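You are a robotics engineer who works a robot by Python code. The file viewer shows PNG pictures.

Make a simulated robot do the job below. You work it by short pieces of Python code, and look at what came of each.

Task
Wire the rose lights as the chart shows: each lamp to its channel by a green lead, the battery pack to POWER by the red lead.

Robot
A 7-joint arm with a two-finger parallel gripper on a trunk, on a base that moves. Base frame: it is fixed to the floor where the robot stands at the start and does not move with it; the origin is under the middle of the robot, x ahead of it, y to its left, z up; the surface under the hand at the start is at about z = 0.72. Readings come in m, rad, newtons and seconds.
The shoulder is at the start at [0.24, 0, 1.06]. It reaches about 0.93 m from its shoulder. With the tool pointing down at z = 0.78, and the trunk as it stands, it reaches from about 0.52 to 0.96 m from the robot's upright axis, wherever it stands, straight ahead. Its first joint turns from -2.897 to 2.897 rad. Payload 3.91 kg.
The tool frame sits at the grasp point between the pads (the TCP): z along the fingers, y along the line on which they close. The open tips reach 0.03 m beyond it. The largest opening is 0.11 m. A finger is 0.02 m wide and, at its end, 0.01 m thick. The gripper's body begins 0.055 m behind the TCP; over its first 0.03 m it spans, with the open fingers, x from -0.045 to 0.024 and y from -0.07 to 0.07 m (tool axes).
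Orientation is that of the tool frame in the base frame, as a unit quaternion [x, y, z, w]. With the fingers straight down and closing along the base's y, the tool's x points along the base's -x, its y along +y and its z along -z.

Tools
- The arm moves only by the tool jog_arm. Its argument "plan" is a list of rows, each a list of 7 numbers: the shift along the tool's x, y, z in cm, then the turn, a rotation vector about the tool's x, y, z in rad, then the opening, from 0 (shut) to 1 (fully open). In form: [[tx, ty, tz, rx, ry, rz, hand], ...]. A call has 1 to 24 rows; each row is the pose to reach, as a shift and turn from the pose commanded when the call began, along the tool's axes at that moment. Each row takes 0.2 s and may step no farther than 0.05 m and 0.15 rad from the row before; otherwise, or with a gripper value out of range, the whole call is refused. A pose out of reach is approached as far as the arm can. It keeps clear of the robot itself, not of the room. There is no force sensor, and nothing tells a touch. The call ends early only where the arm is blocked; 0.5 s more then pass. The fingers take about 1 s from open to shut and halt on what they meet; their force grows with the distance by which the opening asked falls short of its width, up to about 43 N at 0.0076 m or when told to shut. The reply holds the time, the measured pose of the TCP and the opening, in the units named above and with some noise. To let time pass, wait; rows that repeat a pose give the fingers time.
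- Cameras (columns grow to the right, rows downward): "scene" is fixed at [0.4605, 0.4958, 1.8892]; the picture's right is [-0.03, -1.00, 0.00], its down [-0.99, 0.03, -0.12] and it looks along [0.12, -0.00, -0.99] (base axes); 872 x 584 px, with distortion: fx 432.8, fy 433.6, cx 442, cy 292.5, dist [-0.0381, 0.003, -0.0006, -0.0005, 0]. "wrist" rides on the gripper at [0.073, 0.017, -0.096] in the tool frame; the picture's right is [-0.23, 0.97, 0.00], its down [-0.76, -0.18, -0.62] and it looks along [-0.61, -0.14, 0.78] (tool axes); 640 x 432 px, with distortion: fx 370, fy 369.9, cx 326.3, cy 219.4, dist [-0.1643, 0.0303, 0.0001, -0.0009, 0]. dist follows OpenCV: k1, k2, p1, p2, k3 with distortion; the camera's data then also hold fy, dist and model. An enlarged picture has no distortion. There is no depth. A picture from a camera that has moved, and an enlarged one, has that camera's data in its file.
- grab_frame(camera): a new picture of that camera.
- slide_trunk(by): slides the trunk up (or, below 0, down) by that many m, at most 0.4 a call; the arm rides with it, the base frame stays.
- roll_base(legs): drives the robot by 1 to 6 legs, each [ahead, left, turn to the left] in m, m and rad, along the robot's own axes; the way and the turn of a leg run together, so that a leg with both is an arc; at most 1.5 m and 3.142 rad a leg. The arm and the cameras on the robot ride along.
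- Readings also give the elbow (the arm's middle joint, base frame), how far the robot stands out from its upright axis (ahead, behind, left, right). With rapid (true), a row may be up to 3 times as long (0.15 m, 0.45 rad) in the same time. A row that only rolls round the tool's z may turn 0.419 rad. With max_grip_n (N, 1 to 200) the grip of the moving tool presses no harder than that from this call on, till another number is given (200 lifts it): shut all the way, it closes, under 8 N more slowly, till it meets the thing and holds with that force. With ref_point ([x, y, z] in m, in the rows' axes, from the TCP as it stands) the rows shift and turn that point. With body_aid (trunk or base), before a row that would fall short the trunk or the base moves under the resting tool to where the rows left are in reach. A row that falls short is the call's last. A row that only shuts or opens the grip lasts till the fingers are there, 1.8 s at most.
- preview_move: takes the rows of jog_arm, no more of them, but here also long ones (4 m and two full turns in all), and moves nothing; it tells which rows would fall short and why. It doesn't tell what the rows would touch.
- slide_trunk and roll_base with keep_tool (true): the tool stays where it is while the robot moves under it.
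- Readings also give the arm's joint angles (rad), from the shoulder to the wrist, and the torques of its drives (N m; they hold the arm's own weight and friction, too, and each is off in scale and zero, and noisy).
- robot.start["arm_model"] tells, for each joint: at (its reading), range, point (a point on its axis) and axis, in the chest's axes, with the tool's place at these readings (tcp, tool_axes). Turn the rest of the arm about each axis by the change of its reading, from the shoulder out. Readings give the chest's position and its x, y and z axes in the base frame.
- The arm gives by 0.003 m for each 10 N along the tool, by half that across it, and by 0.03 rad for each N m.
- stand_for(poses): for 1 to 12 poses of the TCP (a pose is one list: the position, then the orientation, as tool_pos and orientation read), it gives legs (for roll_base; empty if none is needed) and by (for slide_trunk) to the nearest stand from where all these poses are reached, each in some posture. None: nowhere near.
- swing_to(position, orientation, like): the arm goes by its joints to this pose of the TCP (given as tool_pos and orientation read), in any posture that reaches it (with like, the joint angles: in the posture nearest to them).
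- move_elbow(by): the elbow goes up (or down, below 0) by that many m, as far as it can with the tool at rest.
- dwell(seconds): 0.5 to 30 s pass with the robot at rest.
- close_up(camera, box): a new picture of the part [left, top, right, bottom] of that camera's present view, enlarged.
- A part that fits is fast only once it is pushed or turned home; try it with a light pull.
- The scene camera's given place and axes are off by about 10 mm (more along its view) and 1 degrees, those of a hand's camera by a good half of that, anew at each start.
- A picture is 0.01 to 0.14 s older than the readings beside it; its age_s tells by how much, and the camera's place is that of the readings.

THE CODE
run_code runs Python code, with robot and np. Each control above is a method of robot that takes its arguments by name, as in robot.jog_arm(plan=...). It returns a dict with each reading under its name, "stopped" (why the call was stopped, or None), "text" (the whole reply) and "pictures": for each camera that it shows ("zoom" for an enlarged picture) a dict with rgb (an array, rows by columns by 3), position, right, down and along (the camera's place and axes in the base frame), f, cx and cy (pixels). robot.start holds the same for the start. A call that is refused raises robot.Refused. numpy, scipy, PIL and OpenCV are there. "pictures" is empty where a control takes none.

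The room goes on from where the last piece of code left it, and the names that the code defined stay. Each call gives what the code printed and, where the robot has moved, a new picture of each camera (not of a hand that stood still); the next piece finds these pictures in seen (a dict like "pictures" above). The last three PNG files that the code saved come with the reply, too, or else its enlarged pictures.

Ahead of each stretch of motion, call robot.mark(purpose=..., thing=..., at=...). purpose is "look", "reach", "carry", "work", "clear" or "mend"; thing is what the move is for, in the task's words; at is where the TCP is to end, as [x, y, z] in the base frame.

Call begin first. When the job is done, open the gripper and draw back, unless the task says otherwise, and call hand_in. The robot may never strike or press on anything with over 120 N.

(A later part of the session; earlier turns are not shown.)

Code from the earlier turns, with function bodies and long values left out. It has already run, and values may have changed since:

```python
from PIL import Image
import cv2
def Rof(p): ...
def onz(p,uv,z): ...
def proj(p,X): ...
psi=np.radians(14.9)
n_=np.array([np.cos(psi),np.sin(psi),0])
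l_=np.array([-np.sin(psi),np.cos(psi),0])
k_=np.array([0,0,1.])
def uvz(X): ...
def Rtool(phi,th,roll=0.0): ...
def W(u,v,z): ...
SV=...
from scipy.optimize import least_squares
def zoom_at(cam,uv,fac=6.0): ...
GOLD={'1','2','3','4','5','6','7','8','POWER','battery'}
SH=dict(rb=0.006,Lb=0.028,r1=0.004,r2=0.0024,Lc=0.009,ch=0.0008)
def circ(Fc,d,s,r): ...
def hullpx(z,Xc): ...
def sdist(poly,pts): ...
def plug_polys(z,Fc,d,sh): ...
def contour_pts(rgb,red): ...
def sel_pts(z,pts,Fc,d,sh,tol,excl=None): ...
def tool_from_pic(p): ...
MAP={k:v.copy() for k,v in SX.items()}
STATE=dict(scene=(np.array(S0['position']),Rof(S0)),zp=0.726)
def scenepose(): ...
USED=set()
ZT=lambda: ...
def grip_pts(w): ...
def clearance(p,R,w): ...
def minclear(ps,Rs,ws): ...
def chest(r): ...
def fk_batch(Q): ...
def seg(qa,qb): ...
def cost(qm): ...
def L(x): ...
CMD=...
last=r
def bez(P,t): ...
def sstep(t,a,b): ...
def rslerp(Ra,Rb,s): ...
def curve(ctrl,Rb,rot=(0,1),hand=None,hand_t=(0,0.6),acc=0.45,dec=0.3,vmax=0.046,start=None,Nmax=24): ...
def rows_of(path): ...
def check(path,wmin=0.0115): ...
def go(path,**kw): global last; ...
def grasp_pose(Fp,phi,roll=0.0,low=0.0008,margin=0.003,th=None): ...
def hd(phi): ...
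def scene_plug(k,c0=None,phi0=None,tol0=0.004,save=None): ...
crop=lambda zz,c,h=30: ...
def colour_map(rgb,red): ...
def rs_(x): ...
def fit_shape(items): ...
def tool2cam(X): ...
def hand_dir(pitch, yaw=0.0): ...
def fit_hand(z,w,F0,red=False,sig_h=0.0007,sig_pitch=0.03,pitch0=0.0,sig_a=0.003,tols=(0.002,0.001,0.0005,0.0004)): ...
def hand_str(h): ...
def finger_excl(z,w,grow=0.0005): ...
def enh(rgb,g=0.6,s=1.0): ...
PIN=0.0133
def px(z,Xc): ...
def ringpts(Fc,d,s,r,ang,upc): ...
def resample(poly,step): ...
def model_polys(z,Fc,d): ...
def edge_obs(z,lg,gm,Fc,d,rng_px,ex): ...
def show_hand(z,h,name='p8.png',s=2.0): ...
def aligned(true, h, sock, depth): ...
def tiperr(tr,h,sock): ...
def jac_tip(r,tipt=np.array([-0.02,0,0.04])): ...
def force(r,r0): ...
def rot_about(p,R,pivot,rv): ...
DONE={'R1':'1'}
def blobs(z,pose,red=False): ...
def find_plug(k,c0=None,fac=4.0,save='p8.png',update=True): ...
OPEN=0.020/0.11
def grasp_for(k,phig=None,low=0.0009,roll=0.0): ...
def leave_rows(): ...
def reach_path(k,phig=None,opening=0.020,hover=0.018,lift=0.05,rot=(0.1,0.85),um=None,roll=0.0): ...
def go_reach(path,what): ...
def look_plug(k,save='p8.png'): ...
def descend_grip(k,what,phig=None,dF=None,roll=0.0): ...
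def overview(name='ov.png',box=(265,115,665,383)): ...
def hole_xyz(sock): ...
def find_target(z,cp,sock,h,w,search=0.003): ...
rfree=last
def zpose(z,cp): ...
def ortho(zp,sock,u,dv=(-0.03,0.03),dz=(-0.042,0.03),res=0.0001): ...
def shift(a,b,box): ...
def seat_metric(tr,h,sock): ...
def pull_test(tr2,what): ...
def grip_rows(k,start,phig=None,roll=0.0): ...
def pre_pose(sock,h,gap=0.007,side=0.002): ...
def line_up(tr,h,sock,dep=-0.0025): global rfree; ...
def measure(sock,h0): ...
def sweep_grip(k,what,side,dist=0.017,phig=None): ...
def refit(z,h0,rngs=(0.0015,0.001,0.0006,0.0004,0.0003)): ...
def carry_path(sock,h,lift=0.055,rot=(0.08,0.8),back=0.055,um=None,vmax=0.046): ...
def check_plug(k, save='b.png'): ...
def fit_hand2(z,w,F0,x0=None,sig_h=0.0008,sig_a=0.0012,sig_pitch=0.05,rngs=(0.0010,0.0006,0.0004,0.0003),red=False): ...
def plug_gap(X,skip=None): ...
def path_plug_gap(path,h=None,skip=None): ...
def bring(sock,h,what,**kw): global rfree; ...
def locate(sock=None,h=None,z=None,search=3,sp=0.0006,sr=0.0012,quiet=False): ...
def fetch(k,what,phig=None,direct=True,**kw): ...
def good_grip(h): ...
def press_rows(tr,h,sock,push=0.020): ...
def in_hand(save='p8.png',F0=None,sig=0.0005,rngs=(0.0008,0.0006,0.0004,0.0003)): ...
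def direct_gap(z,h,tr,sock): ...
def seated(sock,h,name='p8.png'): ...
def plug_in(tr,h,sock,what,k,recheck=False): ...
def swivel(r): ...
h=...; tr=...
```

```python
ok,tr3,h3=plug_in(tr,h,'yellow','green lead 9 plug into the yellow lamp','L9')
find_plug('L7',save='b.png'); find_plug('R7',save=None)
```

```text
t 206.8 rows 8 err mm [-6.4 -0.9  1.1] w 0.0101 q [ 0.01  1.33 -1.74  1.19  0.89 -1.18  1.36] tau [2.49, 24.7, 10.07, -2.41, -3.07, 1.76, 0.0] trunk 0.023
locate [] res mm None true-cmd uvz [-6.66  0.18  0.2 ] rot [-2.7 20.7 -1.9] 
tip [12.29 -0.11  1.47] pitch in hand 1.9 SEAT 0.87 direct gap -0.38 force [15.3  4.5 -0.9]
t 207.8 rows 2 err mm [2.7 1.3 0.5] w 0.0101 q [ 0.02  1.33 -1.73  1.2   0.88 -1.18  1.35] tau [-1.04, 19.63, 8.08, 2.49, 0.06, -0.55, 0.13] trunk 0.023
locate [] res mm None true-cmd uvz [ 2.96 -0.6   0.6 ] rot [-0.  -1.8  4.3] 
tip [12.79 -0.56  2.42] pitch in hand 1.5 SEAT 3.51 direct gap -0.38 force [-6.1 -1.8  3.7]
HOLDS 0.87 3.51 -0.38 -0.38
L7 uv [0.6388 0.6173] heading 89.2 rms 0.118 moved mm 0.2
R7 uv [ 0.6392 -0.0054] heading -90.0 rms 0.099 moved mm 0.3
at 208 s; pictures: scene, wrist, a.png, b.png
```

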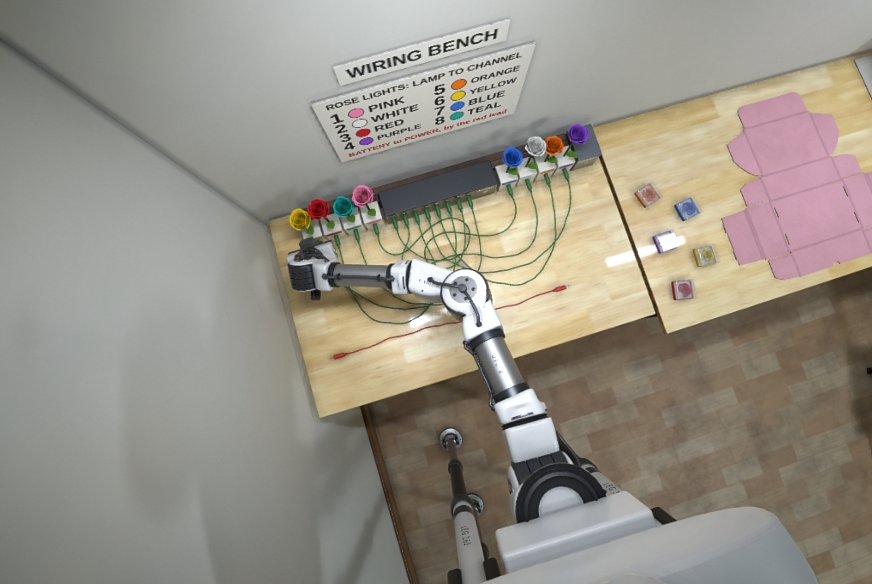

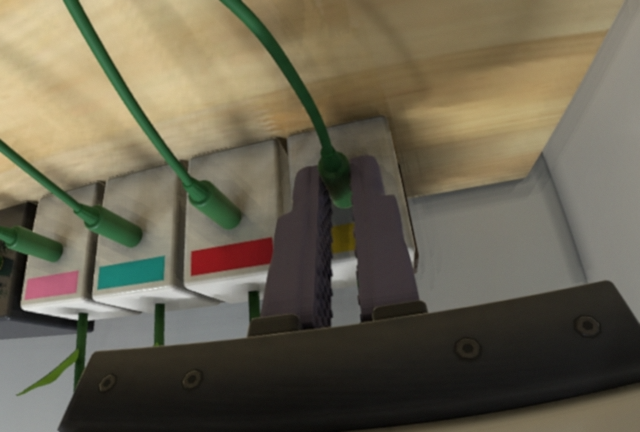

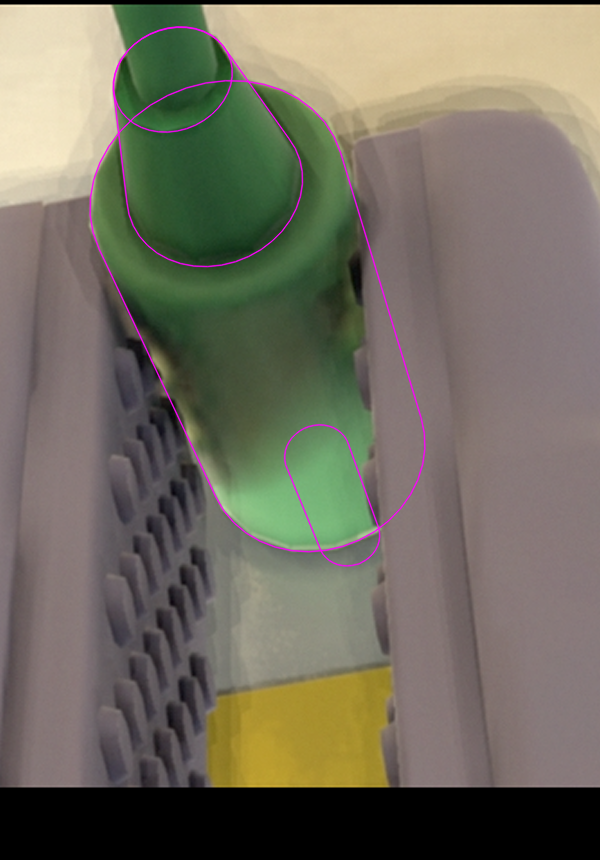

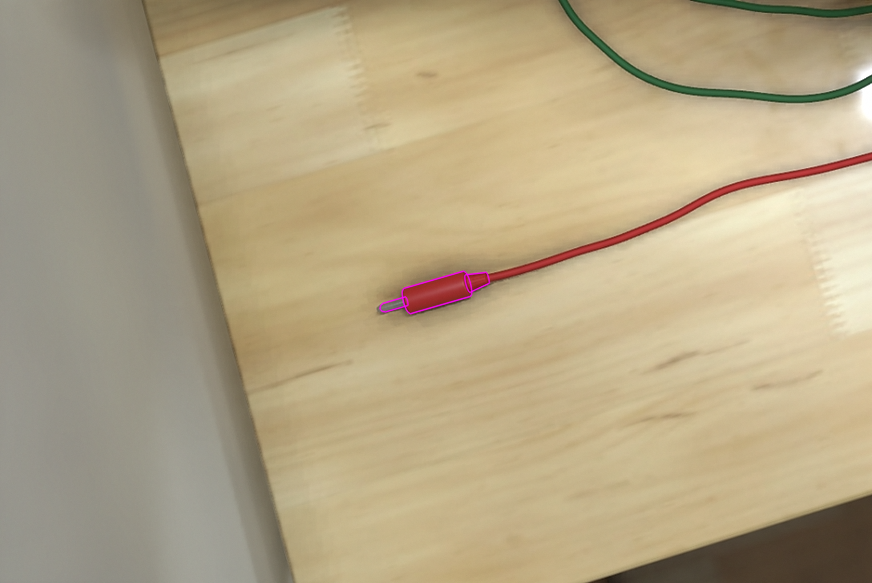

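```python
fetch('L7','red lead, left plug',rot=(0.1,0.9),um=0.76); h=in_hand('c.png')
if good_grip(h): tr,h=bring('POWER',h,'red lead plug to POWER',lift=0.085,rot=(0.15,0.72),um=0.84,back=0.07); overview(box=(265,130,685,412))
```

```text
21 {'f_table': 0.9, 'b_table': 47.2, 'f_face': 18.6, 'b_face': 28.7, 'wall': 101.3, 'left': 60.7} plug gap 28.9
t 208.6 rows 1 err mm [0.8 0.7 0.4] w 0.0201 q [ 0.02  1.33 -1.74  1.21  0.88 -1.19  1.36] tau [-0.69, 20.04, 8.37, 1.01, -0.42, -0.02, 0.02] trunk 0.023
t 213.3 rows 20 err mm [ 1.2  1.3 -1. ] w 0.0104 q [ 0.29  1.44 -2.08  1.94  1.09 -0.65  0.28] tau [-0.55, 14.53, 8.18, 2.24, 0.02, 0.35, 0.07] trunk 0.023
F [-10.36  -0.07  35.48] pitch 0.2(0.1) yaw -0.1 dh 0.04 da 0.05 y -0.06 rms 0.034 n 126 sd_up 0.19
19 {'f_table': 19.5, 'b_table': 65.8, 'f_face': 23.0, 'b_face': 34.1, 'wall': 105.7, 'left': 78.6} plug gap 13.5
t 217.4 rows 19 err mm [-0.6 -0.8  0. ] w 0.0104 q [ 1.04  1.52 -2.    1.66  1.05 -0.76  0.87] tau [-0.03, 16.83, 9.15, 0.55, -0.39, 0.33, 0.12] trunk 0.023
F [-10.32  -0.05  35.24] pitch 0.5(0.1) yaw -0.1 dh 0.12 da -0.10 y -0.02 rms 0.028 n 114 sd_up 0.16
locate ['POWER*'] res mm [0.01] true-cmd uvz [-0.1  -1.25 -0.44] rot [ 0.9  4.6 -1.9] target score 4.40 vis 0.37
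tip - socket (u,v,z) mm [-7.37  0.72 -0.37] dir [ 1.    -0.002  0.   ]
at 217 s; pictures: scene, wrist, c.png, p8.png, ov.png
```

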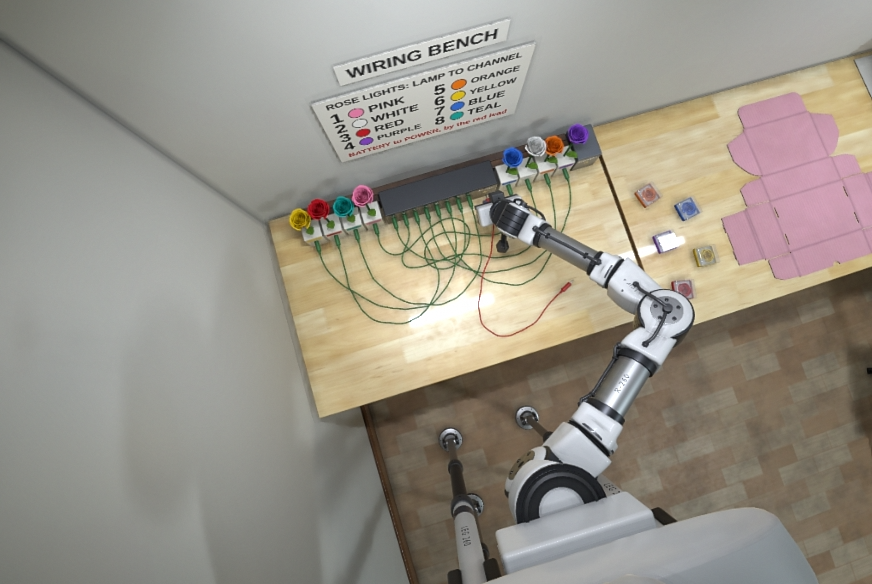

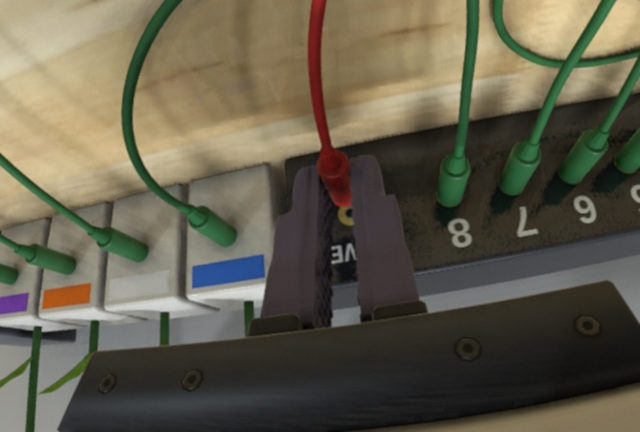

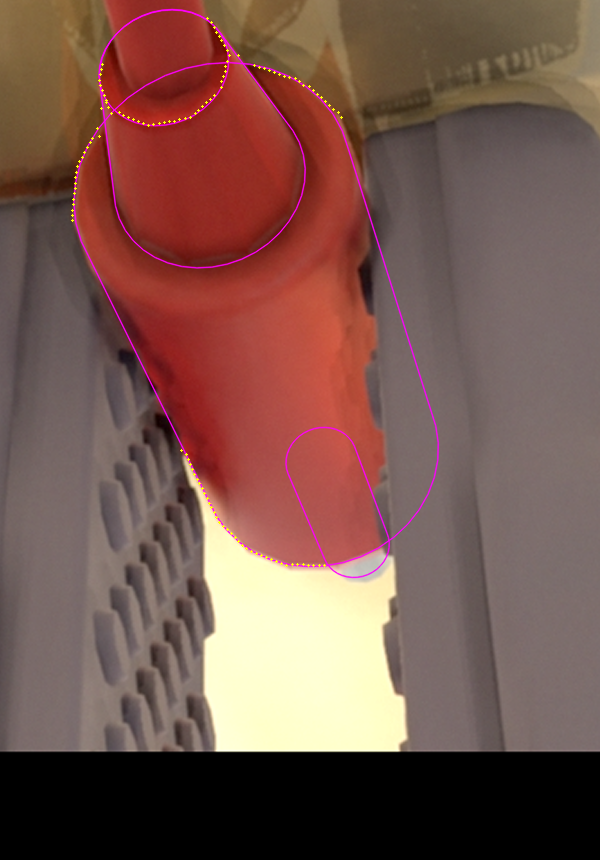

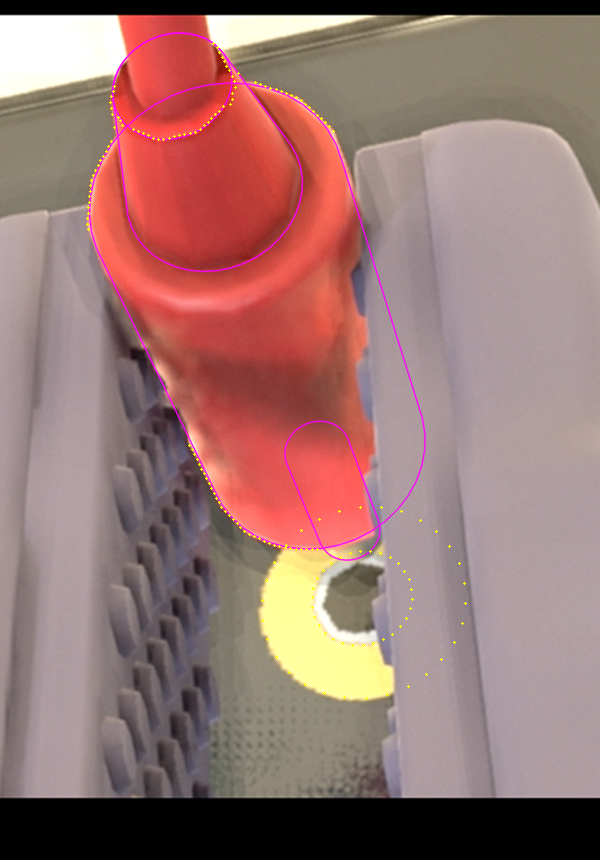

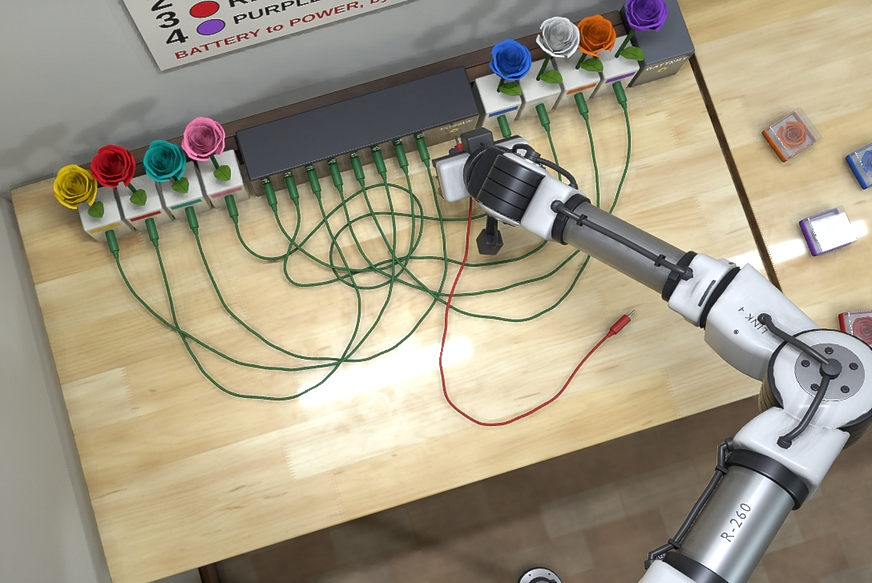

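```python
def plug_in_last(tr,h,sock,what,k):
    robot.mark(purpose='work',thing=what,at=L(aligned(tr,h,sock,PIN)[0]))
    e=tiperr(tr,h,sock); assert np.hypot(e[1],e[2])<4.5 and -10<e[0]<-0.8, e
    go(press_rows(tr,h,sock)); tr2,h2=seated(sock,h,'a.png'); e=tiperr(tr2,h2,sock)
    if not(11<e[0]<16.5) or h2['gap']>0.8: print('NOT SEATED?'); return False,tr2,h2
    pg=MAP[sock]+n_*0.0004-tr2[1]@h2['F']; trg=(0.7*pg+0.3*tr2[0],tr2[1])
    pull_test(trg,what); tr3,h3=seated(sock,h2,'b.png'); ok=abs(h3['gap']-h2['gap'])<0.6
    print('HOLDS' if ok else 'MOVED',h2['gap'],h3['gap'])
    if ok: USED.add(sock); DONE[k]=sock
    return ok,tr3,h3
ok,tr3,h3=plug_in_last(tr,h,'POWER','red lead plug into POWER','L7')
find_plug('R7',onz(scenepose(),[566,287],STATE['zp'])[0],save='c.png');
```

```text
t 219.1 rows 8 err mm [-6.  -1.8  0.3] w 0.0104 q [ 0.99  1.52 -2.    1.57  1.1  -0.75  0.83] tau [-3.39, 20.1, 13.97, -2.4, -1.76, 2.81, 0.03] trunk 0.023
locate [] res mm None true-cmd uvz [-5.61 -0.39  0.21] rot [-6.5 18.3 -4.7] 
tip [14.03  0.39  1.51] pitch in hand 2.3 SEAT 2.96 direct gap -0.86 force [16.4  1.2 -0.5]
t 219.9 rows 2 err mm [1.8 1.1 0.3] w 0.0104 q [ 1.    1.52 -2.    1.58  1.09 -0.75  0.83] tau [0.13, 17.09, 8.34, -0.1, -0.1, 0.03, 0.04] trunk 0.023
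locate [] res mm None true-cmd uvz [ 1.62 -0.49  0.17] rot [0.4 0.1 1.3] 
tip [12.92 -0.32  1.28] pitch in hand 2.1 SEAT 1.47 direct gap -0.97 force [-1.1 -0.6 -0.4]
HOLDS -0.86 -0.97
R7 uv [ 0.6384 -0.0216] heading -61.9 rms 0.101 moved mm 16.2
at 220 s; pictures: scene, wrist, a.png, b.png, c.png
```

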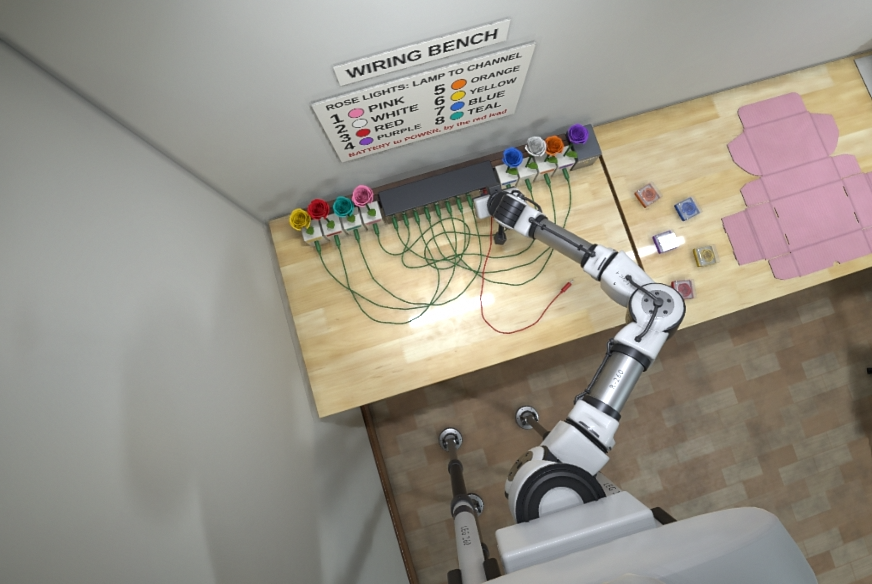

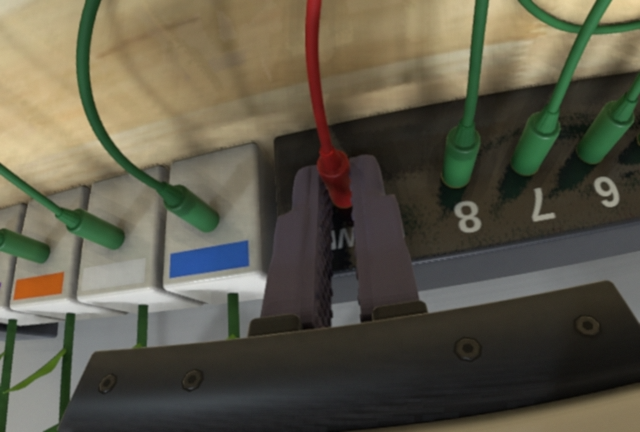

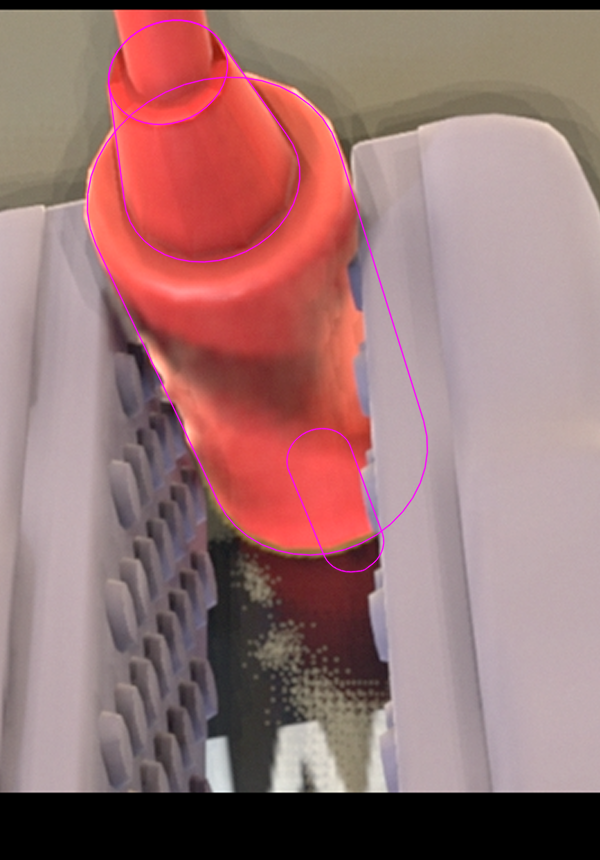

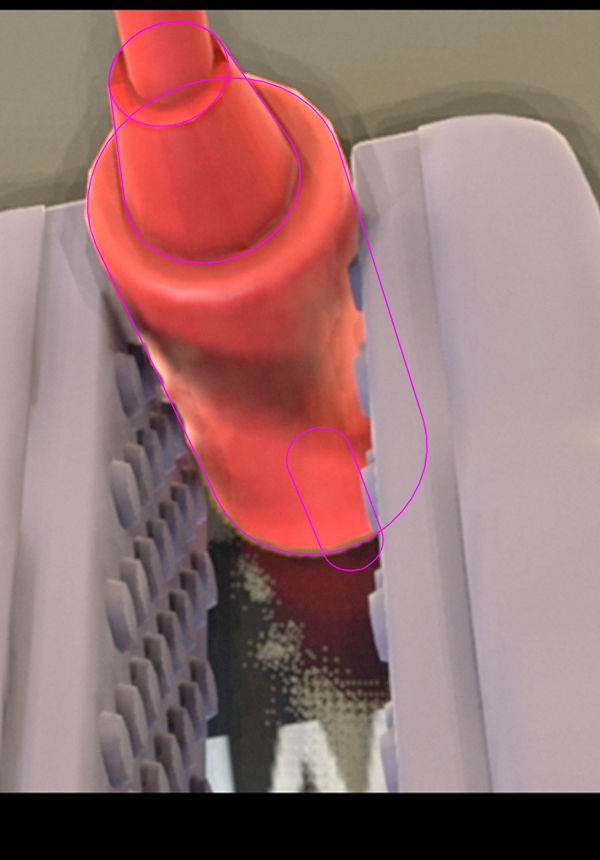

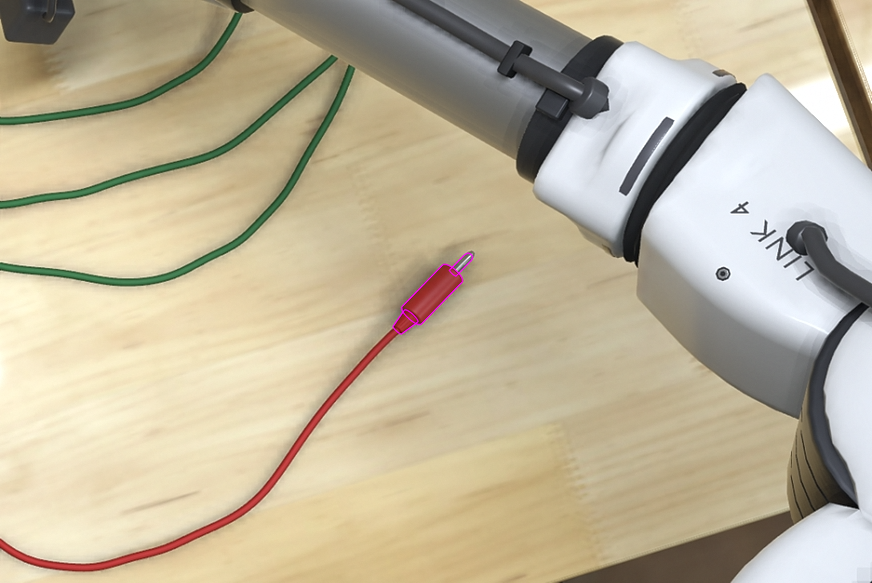

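```python
fetch('R7','red lead, right plug',rot=(0.1,0.88),um=0.78); h=in_hand('c.png')
if good_grip(h): tr,h=bring('battery',h,'red lead plug to the battery pack',lift=0.045,rot=(0.15,0.8),um=0.68,back=0.07)
```

```text
18 {'f_table': 0.9, 'b_table': 47.2, 'f_face': 16.2, 'b_face': 26.7, 'wall': 98.9, 'left': 533.4} plug gap 23.0
t 221.1 rows 1 err mm [0.2 0.1 0.4] w 0.0198 q [ 1.    1.52 -2.    1.58  1.09 -0.75  0.83] tau [-0.54, 18.11, 9.13, -0.06, -0.22, 0.26, 0.06] trunk 0.023
t 225.4 rows 17 err mm [ 0.1 -1.8 -1.1] w 0.0104 q [ 1.63  1.46 -2.17  2.2   0.56 -1.31  1.94] tau [-0.2, 13.05, 7.31, 2.77, -0.51, -0.24, 0.08] trunk 0.023
F [-9.8  -0.04 35.11] pitch 0.3(0.2) yaw 0.0 dh 0.02 da -0.62 y -0.05 rms 0.043 n 128 sd_up 0.19
14 {'f_table': 19.4, 'b_table': 65.6, 'f_face': 22.5, 'b_face': 33.3, 'wall': 105.2, 'left': 561.0} plug gap 42.8
t 228.8 rows 14 err mm [1.  1.  1.6] w 0.0104 q [ 1.15  1.43 -1.9   0.93  1.83 -0.72 -0.34] tau [0.24, 21.96, 7.22, -0.37, 0.07, 0.56, 0.09] trunk 0.023
F [-9.93 -0.26 35.49] pitch 1.0(0.2) yaw -0.1 dh -0.46 da -0.31 y -0.23 rms 0.051 n 121 sd_up 0.17
locate ['battery*'] res mm [0.01] true-cmd uvz [0.81 0.12 0.39] rot [-0.4 -1.2  1.2] target score 4.26 vis 0.42
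tip - socket (u,v,z) mm [-5.86  1.9   0.32] dir [ 1.    -0.001  0.013]
at 229 s; pictures: scene, wrist, c.png, p8.png
```

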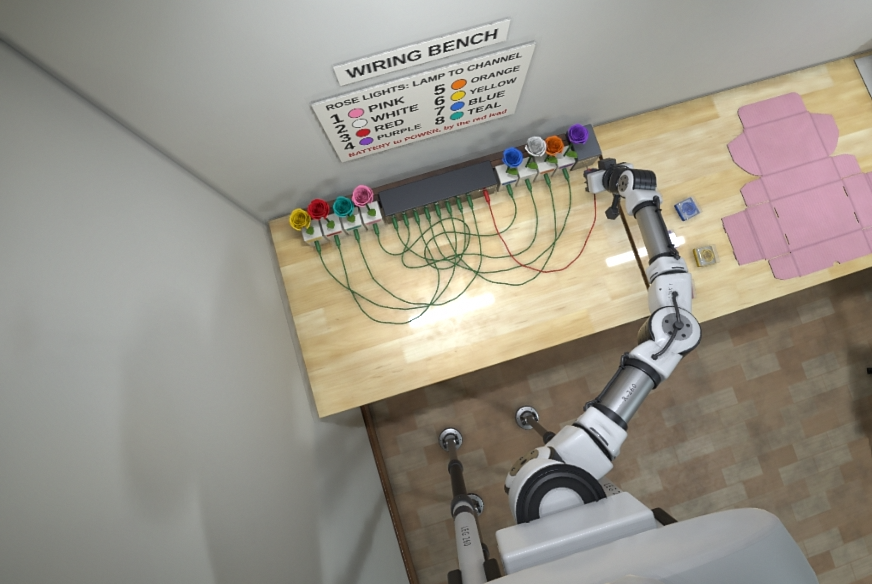

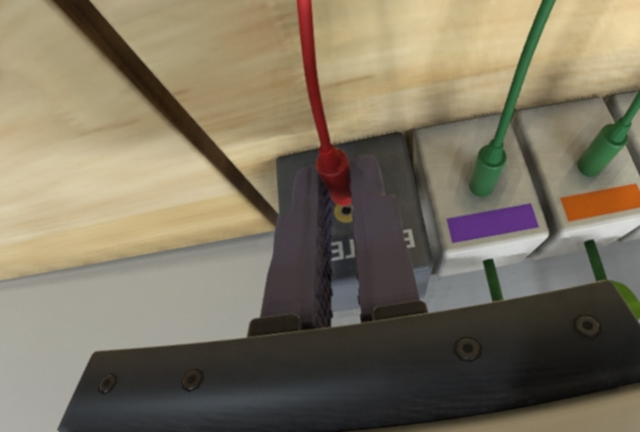

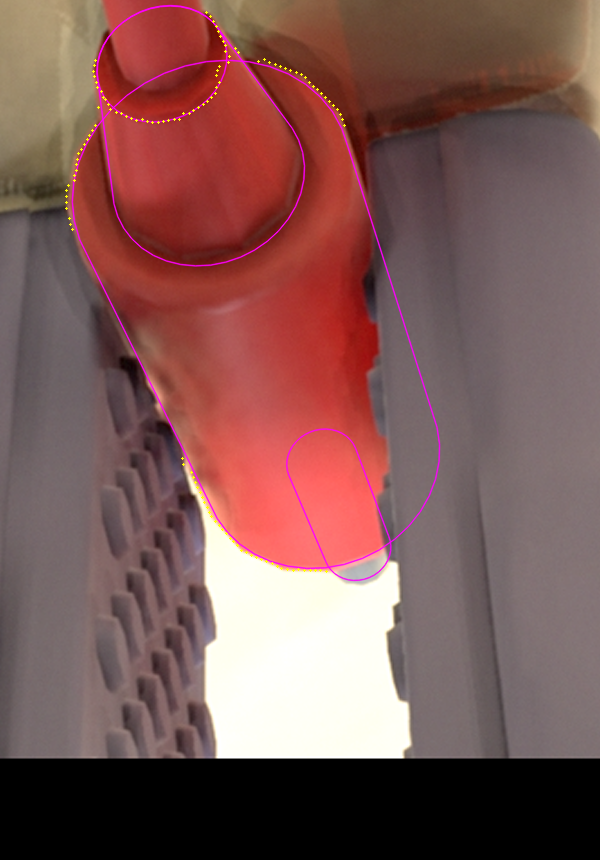

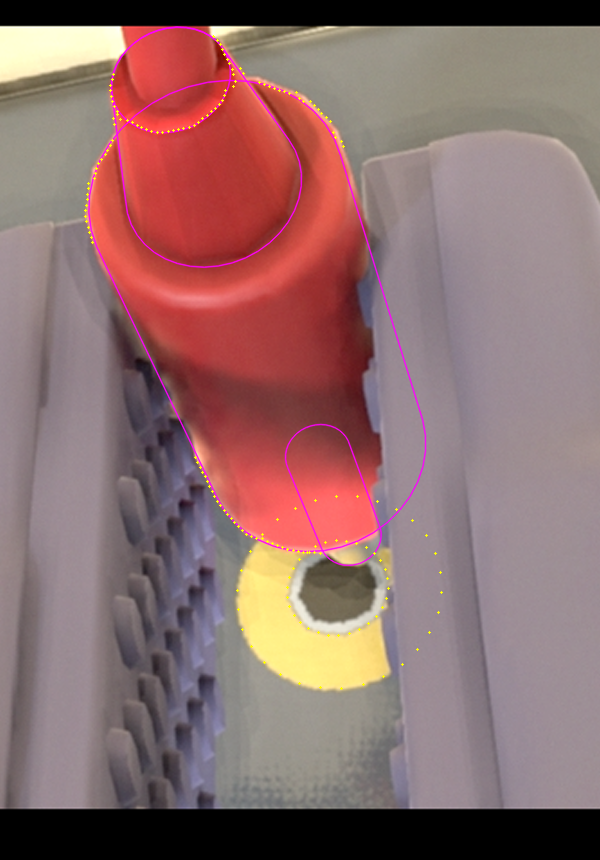

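```python
pv=robot.preview_move(plan=rows_of(press_rows(tr,h,'battery')))['text']; print(pv)
if 'every row' in pv: ok,tr3,h3=plug_in_last(tr,h,'battery','red lead plug into the battery pack','R7')
```

```text
every row is in reach
t 230.5 rows 8 err mm [-4.6 -0.9  0.1] w 0.0104 q [ 1.05  1.39 -1.84  0.75  1.87 -0.78 -0.44] tau [-4.02, 23.46, 8.68, -0.41, 0.41, 2.83, 0.08] trunk 0.023
locate [] res mm None true-cmd uvz [-4.25 -0.51 -0.36] rot [ 5.  13.2  5.3] 
tip [14.24 -0.1  -0.33] pitch in hand 2.9 SEAT -0.65 direct gap 0.37 force [12.9 -2.7 -3.1]
t 231.2 rows 2 err mm [ 1.9  1.5 -0.7] w 0.0104 q [ 1.07  1.4  -1.85  0.78  1.86 -0.77 -0.42] tau [1.51, 21.03, 5.89, -0.63, 0.04, -0.78, -0.02] trunk 0.023
locate [] res mm None true-cmd uvz [ 2.74  0.01 -1.19] rot [-3.4 -5.4 -2.8] 
tip [14.24 -0.17 -0.35] pitch in hand 2.8 SEAT -0.77 direct gap -0.73 force [-6.7  2.   1.3]
MOVED 0.37 -0.73
at 231 s; pictures: scene, wrist, a.png, b.png
```

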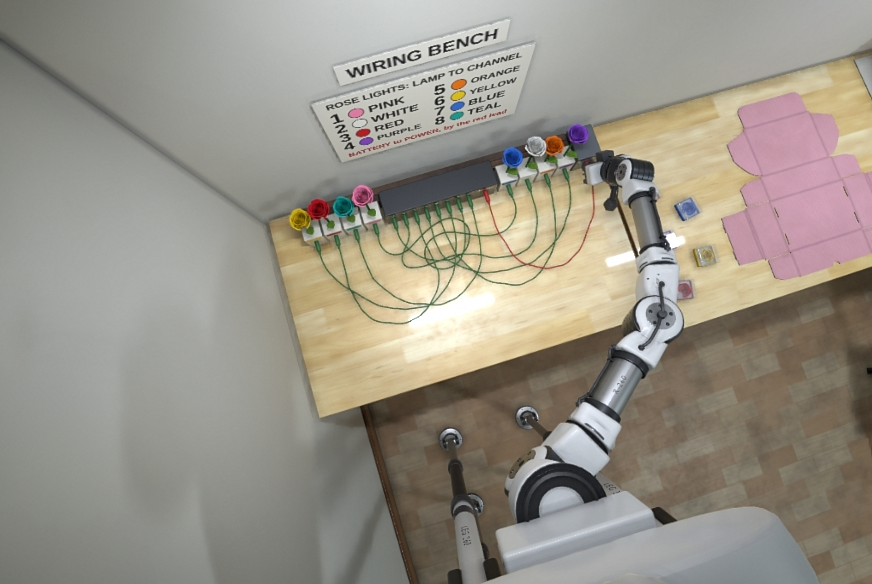

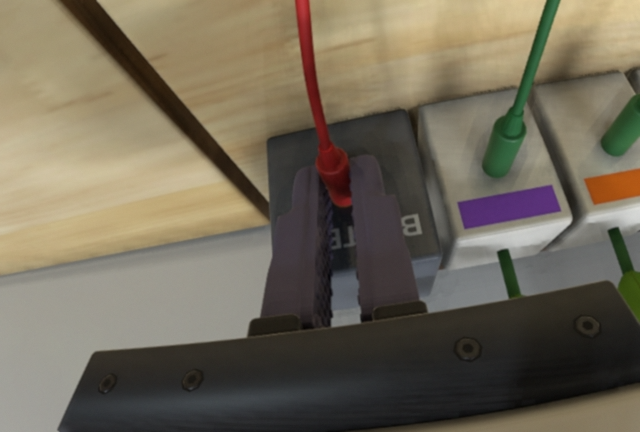

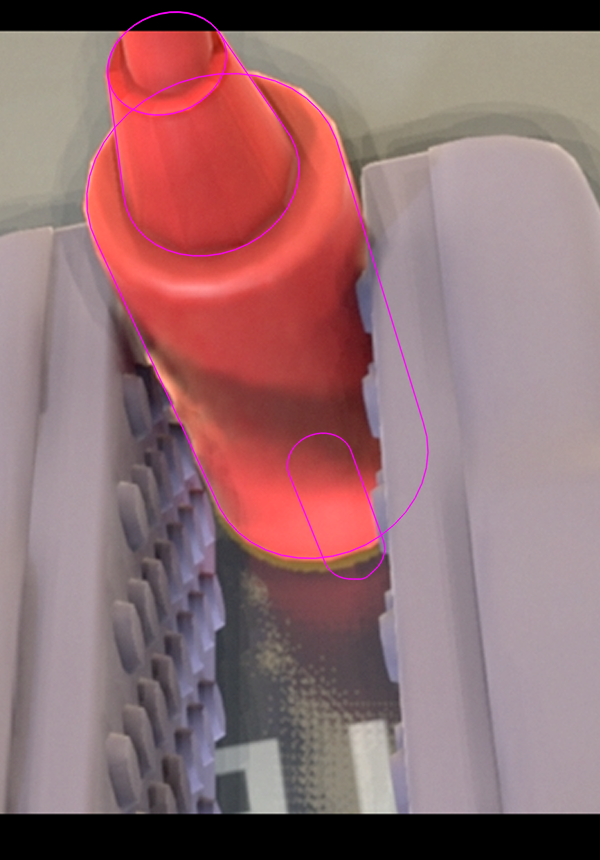

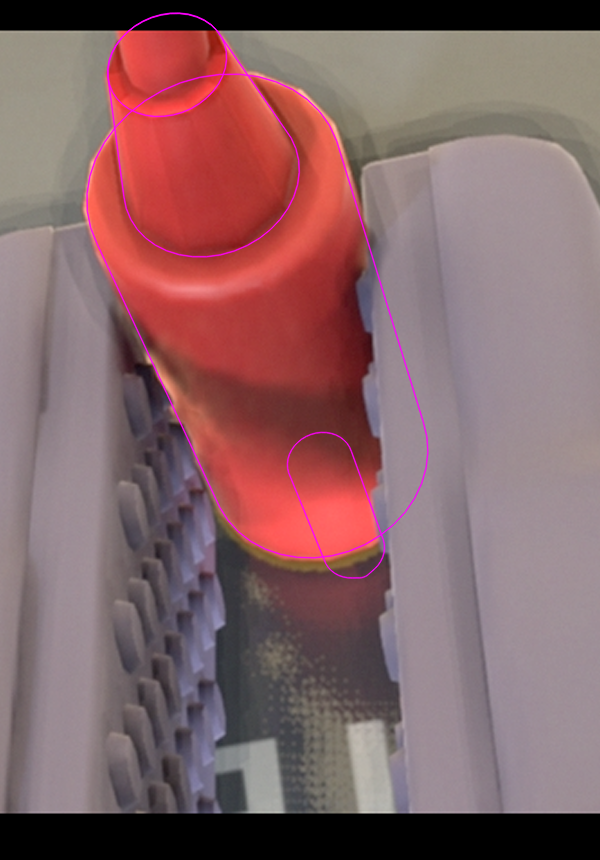

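```python
p,R=press_rows(tr,h,'battery',push=0.0225)[-1][:2]
p,R=rot_about(p,R,p+R@h3['F'],l_*0.018); p=p+k_*0.0004
mid=((CMD[0]+p)/2,rslerp(CMD[1],R,np.array([0.7]))[0],0.0)
path=[mid,(p,R,0.0),(p,R,0.0)]; print(robot.preview_move(plan=rows_of(path))['text'])
robot.mark(purpose='work',thing='red lead plug into the battery pack: press fully home',at=L(p)); go(path)
tr4,h4=seated('battery',h3,'a.png')
```

```text
every row is in reach
STOPPED clock: 232.5
tool_pos: [0.9396, 0.0873, 0.7864]
orientation: [-0.14, 0.968, 0.044, 0.204]
width: 0.0103
joint angles: [0.948, 1.372, -1.782, 0.557, 1.88, -0.929, -0.517]
joint torques: [-0.38, 22.55, 4.99, -0.63, 0.17, 1.17, 0.1]
elbow: [0.5217, 0.1369, 1.0707]
joints allow a turn about the tool's z of: [3.491, -2.443]
trunk travel left (down, up): [-0.662, 0.02]
robot x, y, heading: [-0.003, 0.2657, 0.26]
stands out: [0.886, 0.34, 0.34, 0.479]
chest position: [0.1304, 0.3062, 1.1476]
chest axes: [[0.9664, 0.257, 0.001], [-0.257, 0.9664, -0.0005], [-0.0011, 0.0002, 1.0]]
stopped in row 3: the arm was blocked; the commanded pose is now the measured one
Traceback (most recent call last):
  File "code88", line 6, in <module>
    robot.mark(purpose='work',thing='red lead plug into the battery pack: press fully home',at=L(p)); go(path)
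                                                                                                      ~~^^^^^^
  File "code21", line 30, in go
    if r['stopped'] is not None: print('STOPPED',r['text']); raise RuntimeError('stopped')
                                                             ^^^^^^^^^^^^^^^^^^^^^^^^^^^^^
RuntimeError: stopped
at 232 s; pictures: scene, wrist
```

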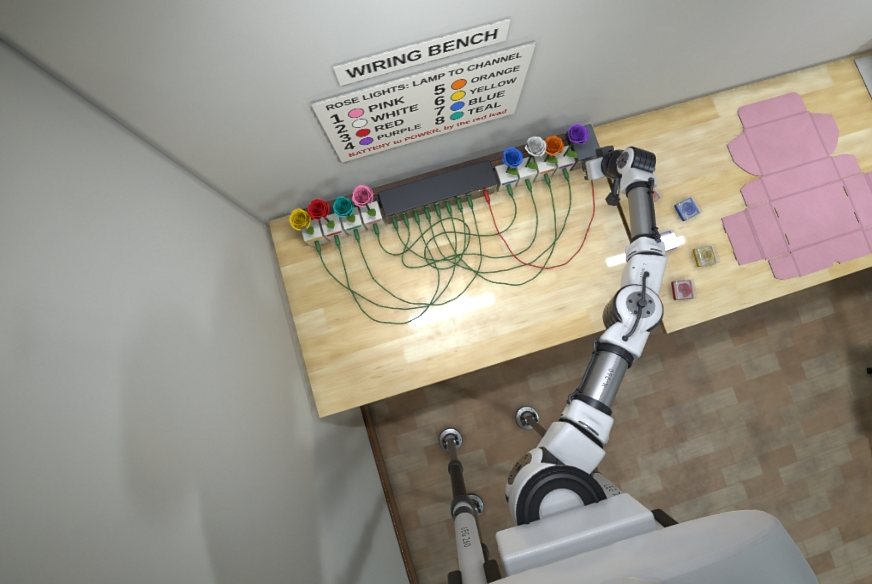

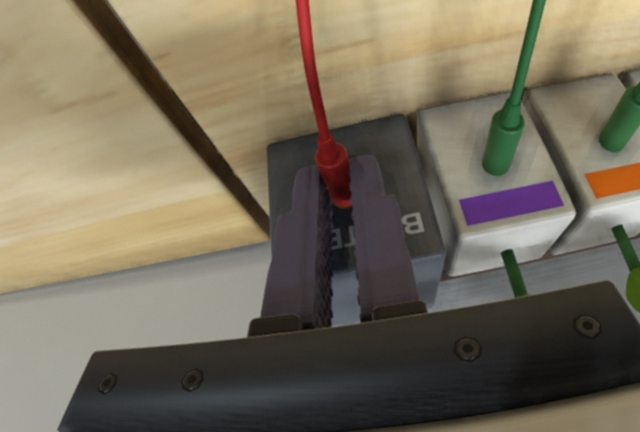

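```python
pic=robot.grab_frame(camera='wrist')['pictures']['wrist']; pt,Rt=tool_from_pic(pic)
CMD[:]=[np.array(last['tool_pos']),Rt.copy(),0.0]
print('tilt',np.degrees(np.arcsin(Rt[:,2]@n_)),uvz(pt),clearance(pt,Rt,0.0104),'force',force(last,rfree))
z=zoom_at('wrist',[338,182],4.3)
x0=h3['x'].copy(); x0[3]=np.radians(8); G=h3['F']-h3['d']*0.018; x0[:3]=G+hand_dir(x0[3],x0[4])*0.018
h4=fit_hand2(z,last['width'],h3['F0'],x0=x0,sig_a=0.001,sig_h=0.001,sig_pitch=0.3,rngs=(0.002,0.0012,0.0008,0.0005,0.0003)); print(hand_str(h4))
print('plug dir',uvz(Rt@h4['d']),'tip',tiperr((pt,Rt),h4,'battery'))
z6=zoom_at('wrist',[340,195],6); Image.fromarray(cv2.resize(enh(z6['rgb'],0.7,1.6)[100:400,180:480],None,fx=2.5,fy=2.5,interpolation=cv2.INTER_CUBIC)).save('a.png')
show_hand(z,dict(h4,P=np.zeros((0,2))),'b.png',s=1.8)
zz=robot.close_up(camera='scene',box=[525,112,670,209])['pictures']['zoom']; Image.fromarray(np.asarray(zz['rgb'])).save('c.png')
```

```text
tilt 23.953724552644445 [[ 0.9257 -0.1786  0.784 ]] {'f_table': np.float64(0.032538253392699557), 'b_table': np.float64(0.09336990142739354), 'f_face': np.float64(0.00018008600456154156), 'b_face': np.float64(0.0017120013097047249), 'wall': np.float64(0.08286995323151403), 'left': np.float64(0.8301062768292826)} force [ 2.9 -1.5 -1.8]
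F [-8.98  0.08 33.12] pitch 8.5(0.2) yaw 0.1 dh -1.22 da -2.12 y 0.03 rms 0.040 n 134 sd_up 0.25
plug dir [[0.999  0.0108 0.0427]] tip [13.18 -0.84 -1.24]
at 232 s; pictures: a.png, b.png, c.png
```

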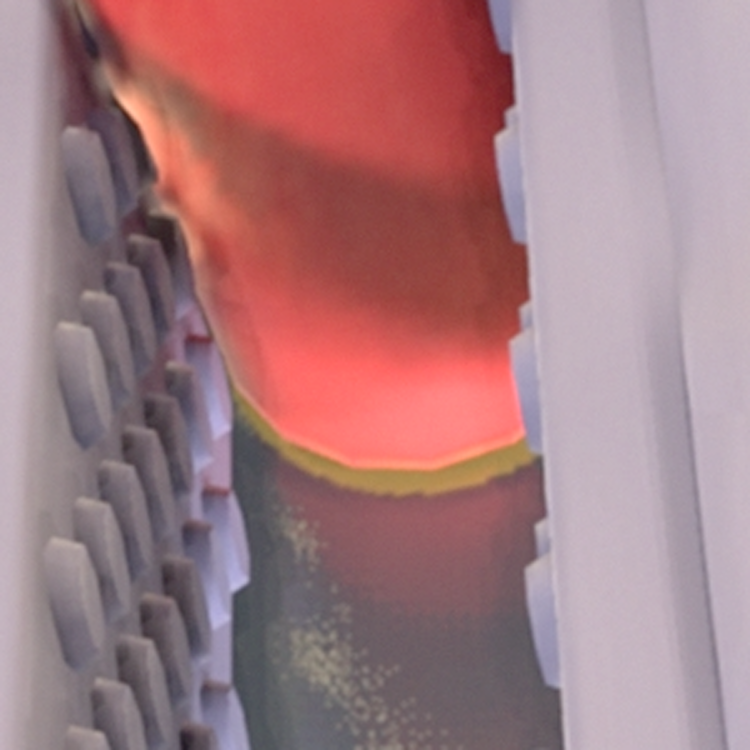

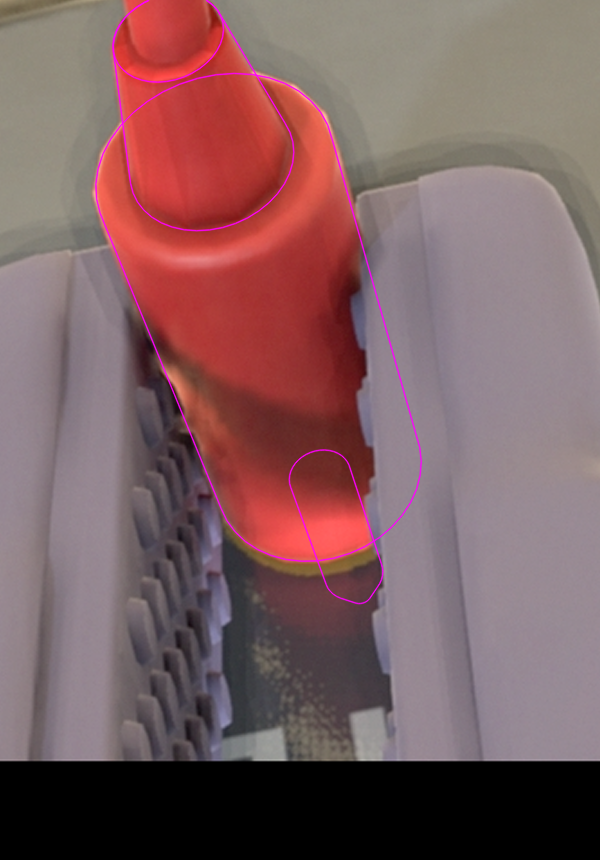

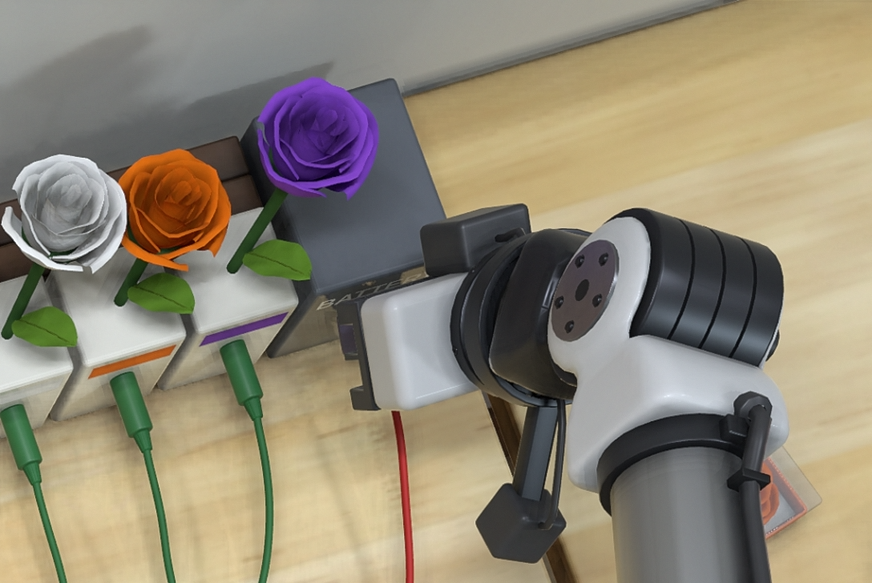

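```python
USED.add('battery'); DONE['R7']='battery'
rows=leave_rows(); rows[1]=(rows[1][0]-n_*0.002,rows[1][1],OPEN); rows[2]=(rows[2][0]-n_*0.004,rows[2][1],OPEN); s=rows[-1]
pend=W(0.74,-0.14,0.93)
path=rows+curve([s[0]-s[1][:,2]*0.06,pend+W(0.05,0,-0.01),pend],Rtool(psi,np.radians(20)),hand=1.0,hand_t=(0.25,0.95),start=s,acc=0.6,dec=0.3,vmax=0.04)
print(len(path),check(path[1:]),path_plug_gap(path,skip='battery')); pv=robot.preview_move(plan=rows_of(path))['text']; print(pv)
if 'every row' in pv:
    robot.mark(purpose='clear',thing='red lead plug in the battery pack',at=L(pend)); go(path)
    sp=scenepose(); tl=[]
    for sck in SV:
        red=sck in ('POWER','battery'); c=MAP[sck]-n_*0.014; z=zoom_at('scene',proj(sp,c)[0],6); Rc=Rof(sp); pc=sp['position']
        F0=MAP[sck]+n_*(0.0001 if sck in GOLD else 0.0006)
        pts=contour_pts(z['rgb'],red); x=np.zeros(3)
        def unp(x): return (F0+n_*x[0]+l_*x[1]-pc)@Rc,hd(psi+x[2])@Rc
        for tol in (0.002,0.001,0.0005):
            Fc,d=unp(x); sc=z['f']/Fc[2]; front=hullpx(z,np.vstack([circ(Fc,d,-0.003,0.009),circ(Fc,d,0.02,0.009)]))
            P=sel_pts(z,pts,Fc,d,SH,tol*sc,lambda q: sdist(front,q)<0)
            def res(x):
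                Fc,d=unp(x); b,cn=plug_polys(z,Fc,d,SH); return np.minimum(sdist(b,P),sdist(cn,P))/sc*1000
            x=least_squares(res,x,loss='soft_l1',f_scale=0.1,x_scale=[1e-3,1e-3,0.03],jac='3-point').x
        print(sck.ljust(8),'along %.2f mm side %.2f mm yaw %.1f'%(x[0]*1e3,x[1]*1e3,np.degrees(x[2])))
        cc=px(z,((c-pc)@Rc)[None])[0]; im=np.asarray(z['rgb']); s_=1.7; t=cv2.warpAffine(im,np.array([[s_,0,80-s_*cc[0]],[0,s_,120-s_*cc[1]]]),(160,240),flags=cv2.INTER_CUBIC); cv2.putText(t,sck,(2,232),0,0.5,(0,0,255),1); tl.append(t)
    Image.fromarray(np.vstack([np.hstack(tl[i:i+6]) for i in (0,6,12)])).save('m1.png')
    overview('ov.png',box=(280,125,620,353))
```

```text
11 {'f_table': np.float64(41.3), 'b_table': np.float64(102.2), 'f_face': np.float64(4.0), 'b_face': np.float64(5.5), 'wall': np.float64(86.7), 'left': np.float64(780.8)} 40.6
every row is in reach
t 235.6 rows 11 err mm [-4.8 -0.3 -3.5] w 0.1093 q [ 1.62  1.8  -1.85  1.7   1.77 -0.91 -0.01] tau [-0.44, 16.44, 9.39, -1.88, 0.07, 0.28, 0.05] trunk 0.02
yellow   along -0.03 mm side -0.17 mm yaw 0.6
red      along -0.04 mm side -0.01 mm yaw -0.1
teal     along -0.19 mm side -0.15 mm yaw -0.4
pink     along 0.09 mm side -0.13 mm yaw -0.1
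1        along 0.06 mm side -0.03 mm yaw 0.6
2        along -0.03 mm side -0.16 mm yaw -0.3
3        along 0.06 mm side -0.10 mm yaw 0.2
4        along -0.19 mm side -0.25 mm yaw -0.2
5        along -0.25 mm side -0.18 mm yaw -0.5
6        along 0.10 mm side -0.67 mm yaw -1.0
7        along -0.10 mm side -0.06 mm yaw 0.5
8        along -0.31 mm side 0.06 mm yaw -0.2
POWER    along 0.40 mm side 0.10 mm yaw -0.1
blue     along 0.06 mm side -0.15 mm yaw -0.0
white    along 0.16 mm side 0.05 mm yaw 0.1
orange   along 0.33 mm side 0.07 mm yaw -0.0
purple   along 0.02 mm side -0.23 mm yaw -0.1
battery  along 0.26 mm side -0.03 mm yaw -0.5
at 236 s; pictures: scene, wrist, m1.png, ov.png
```

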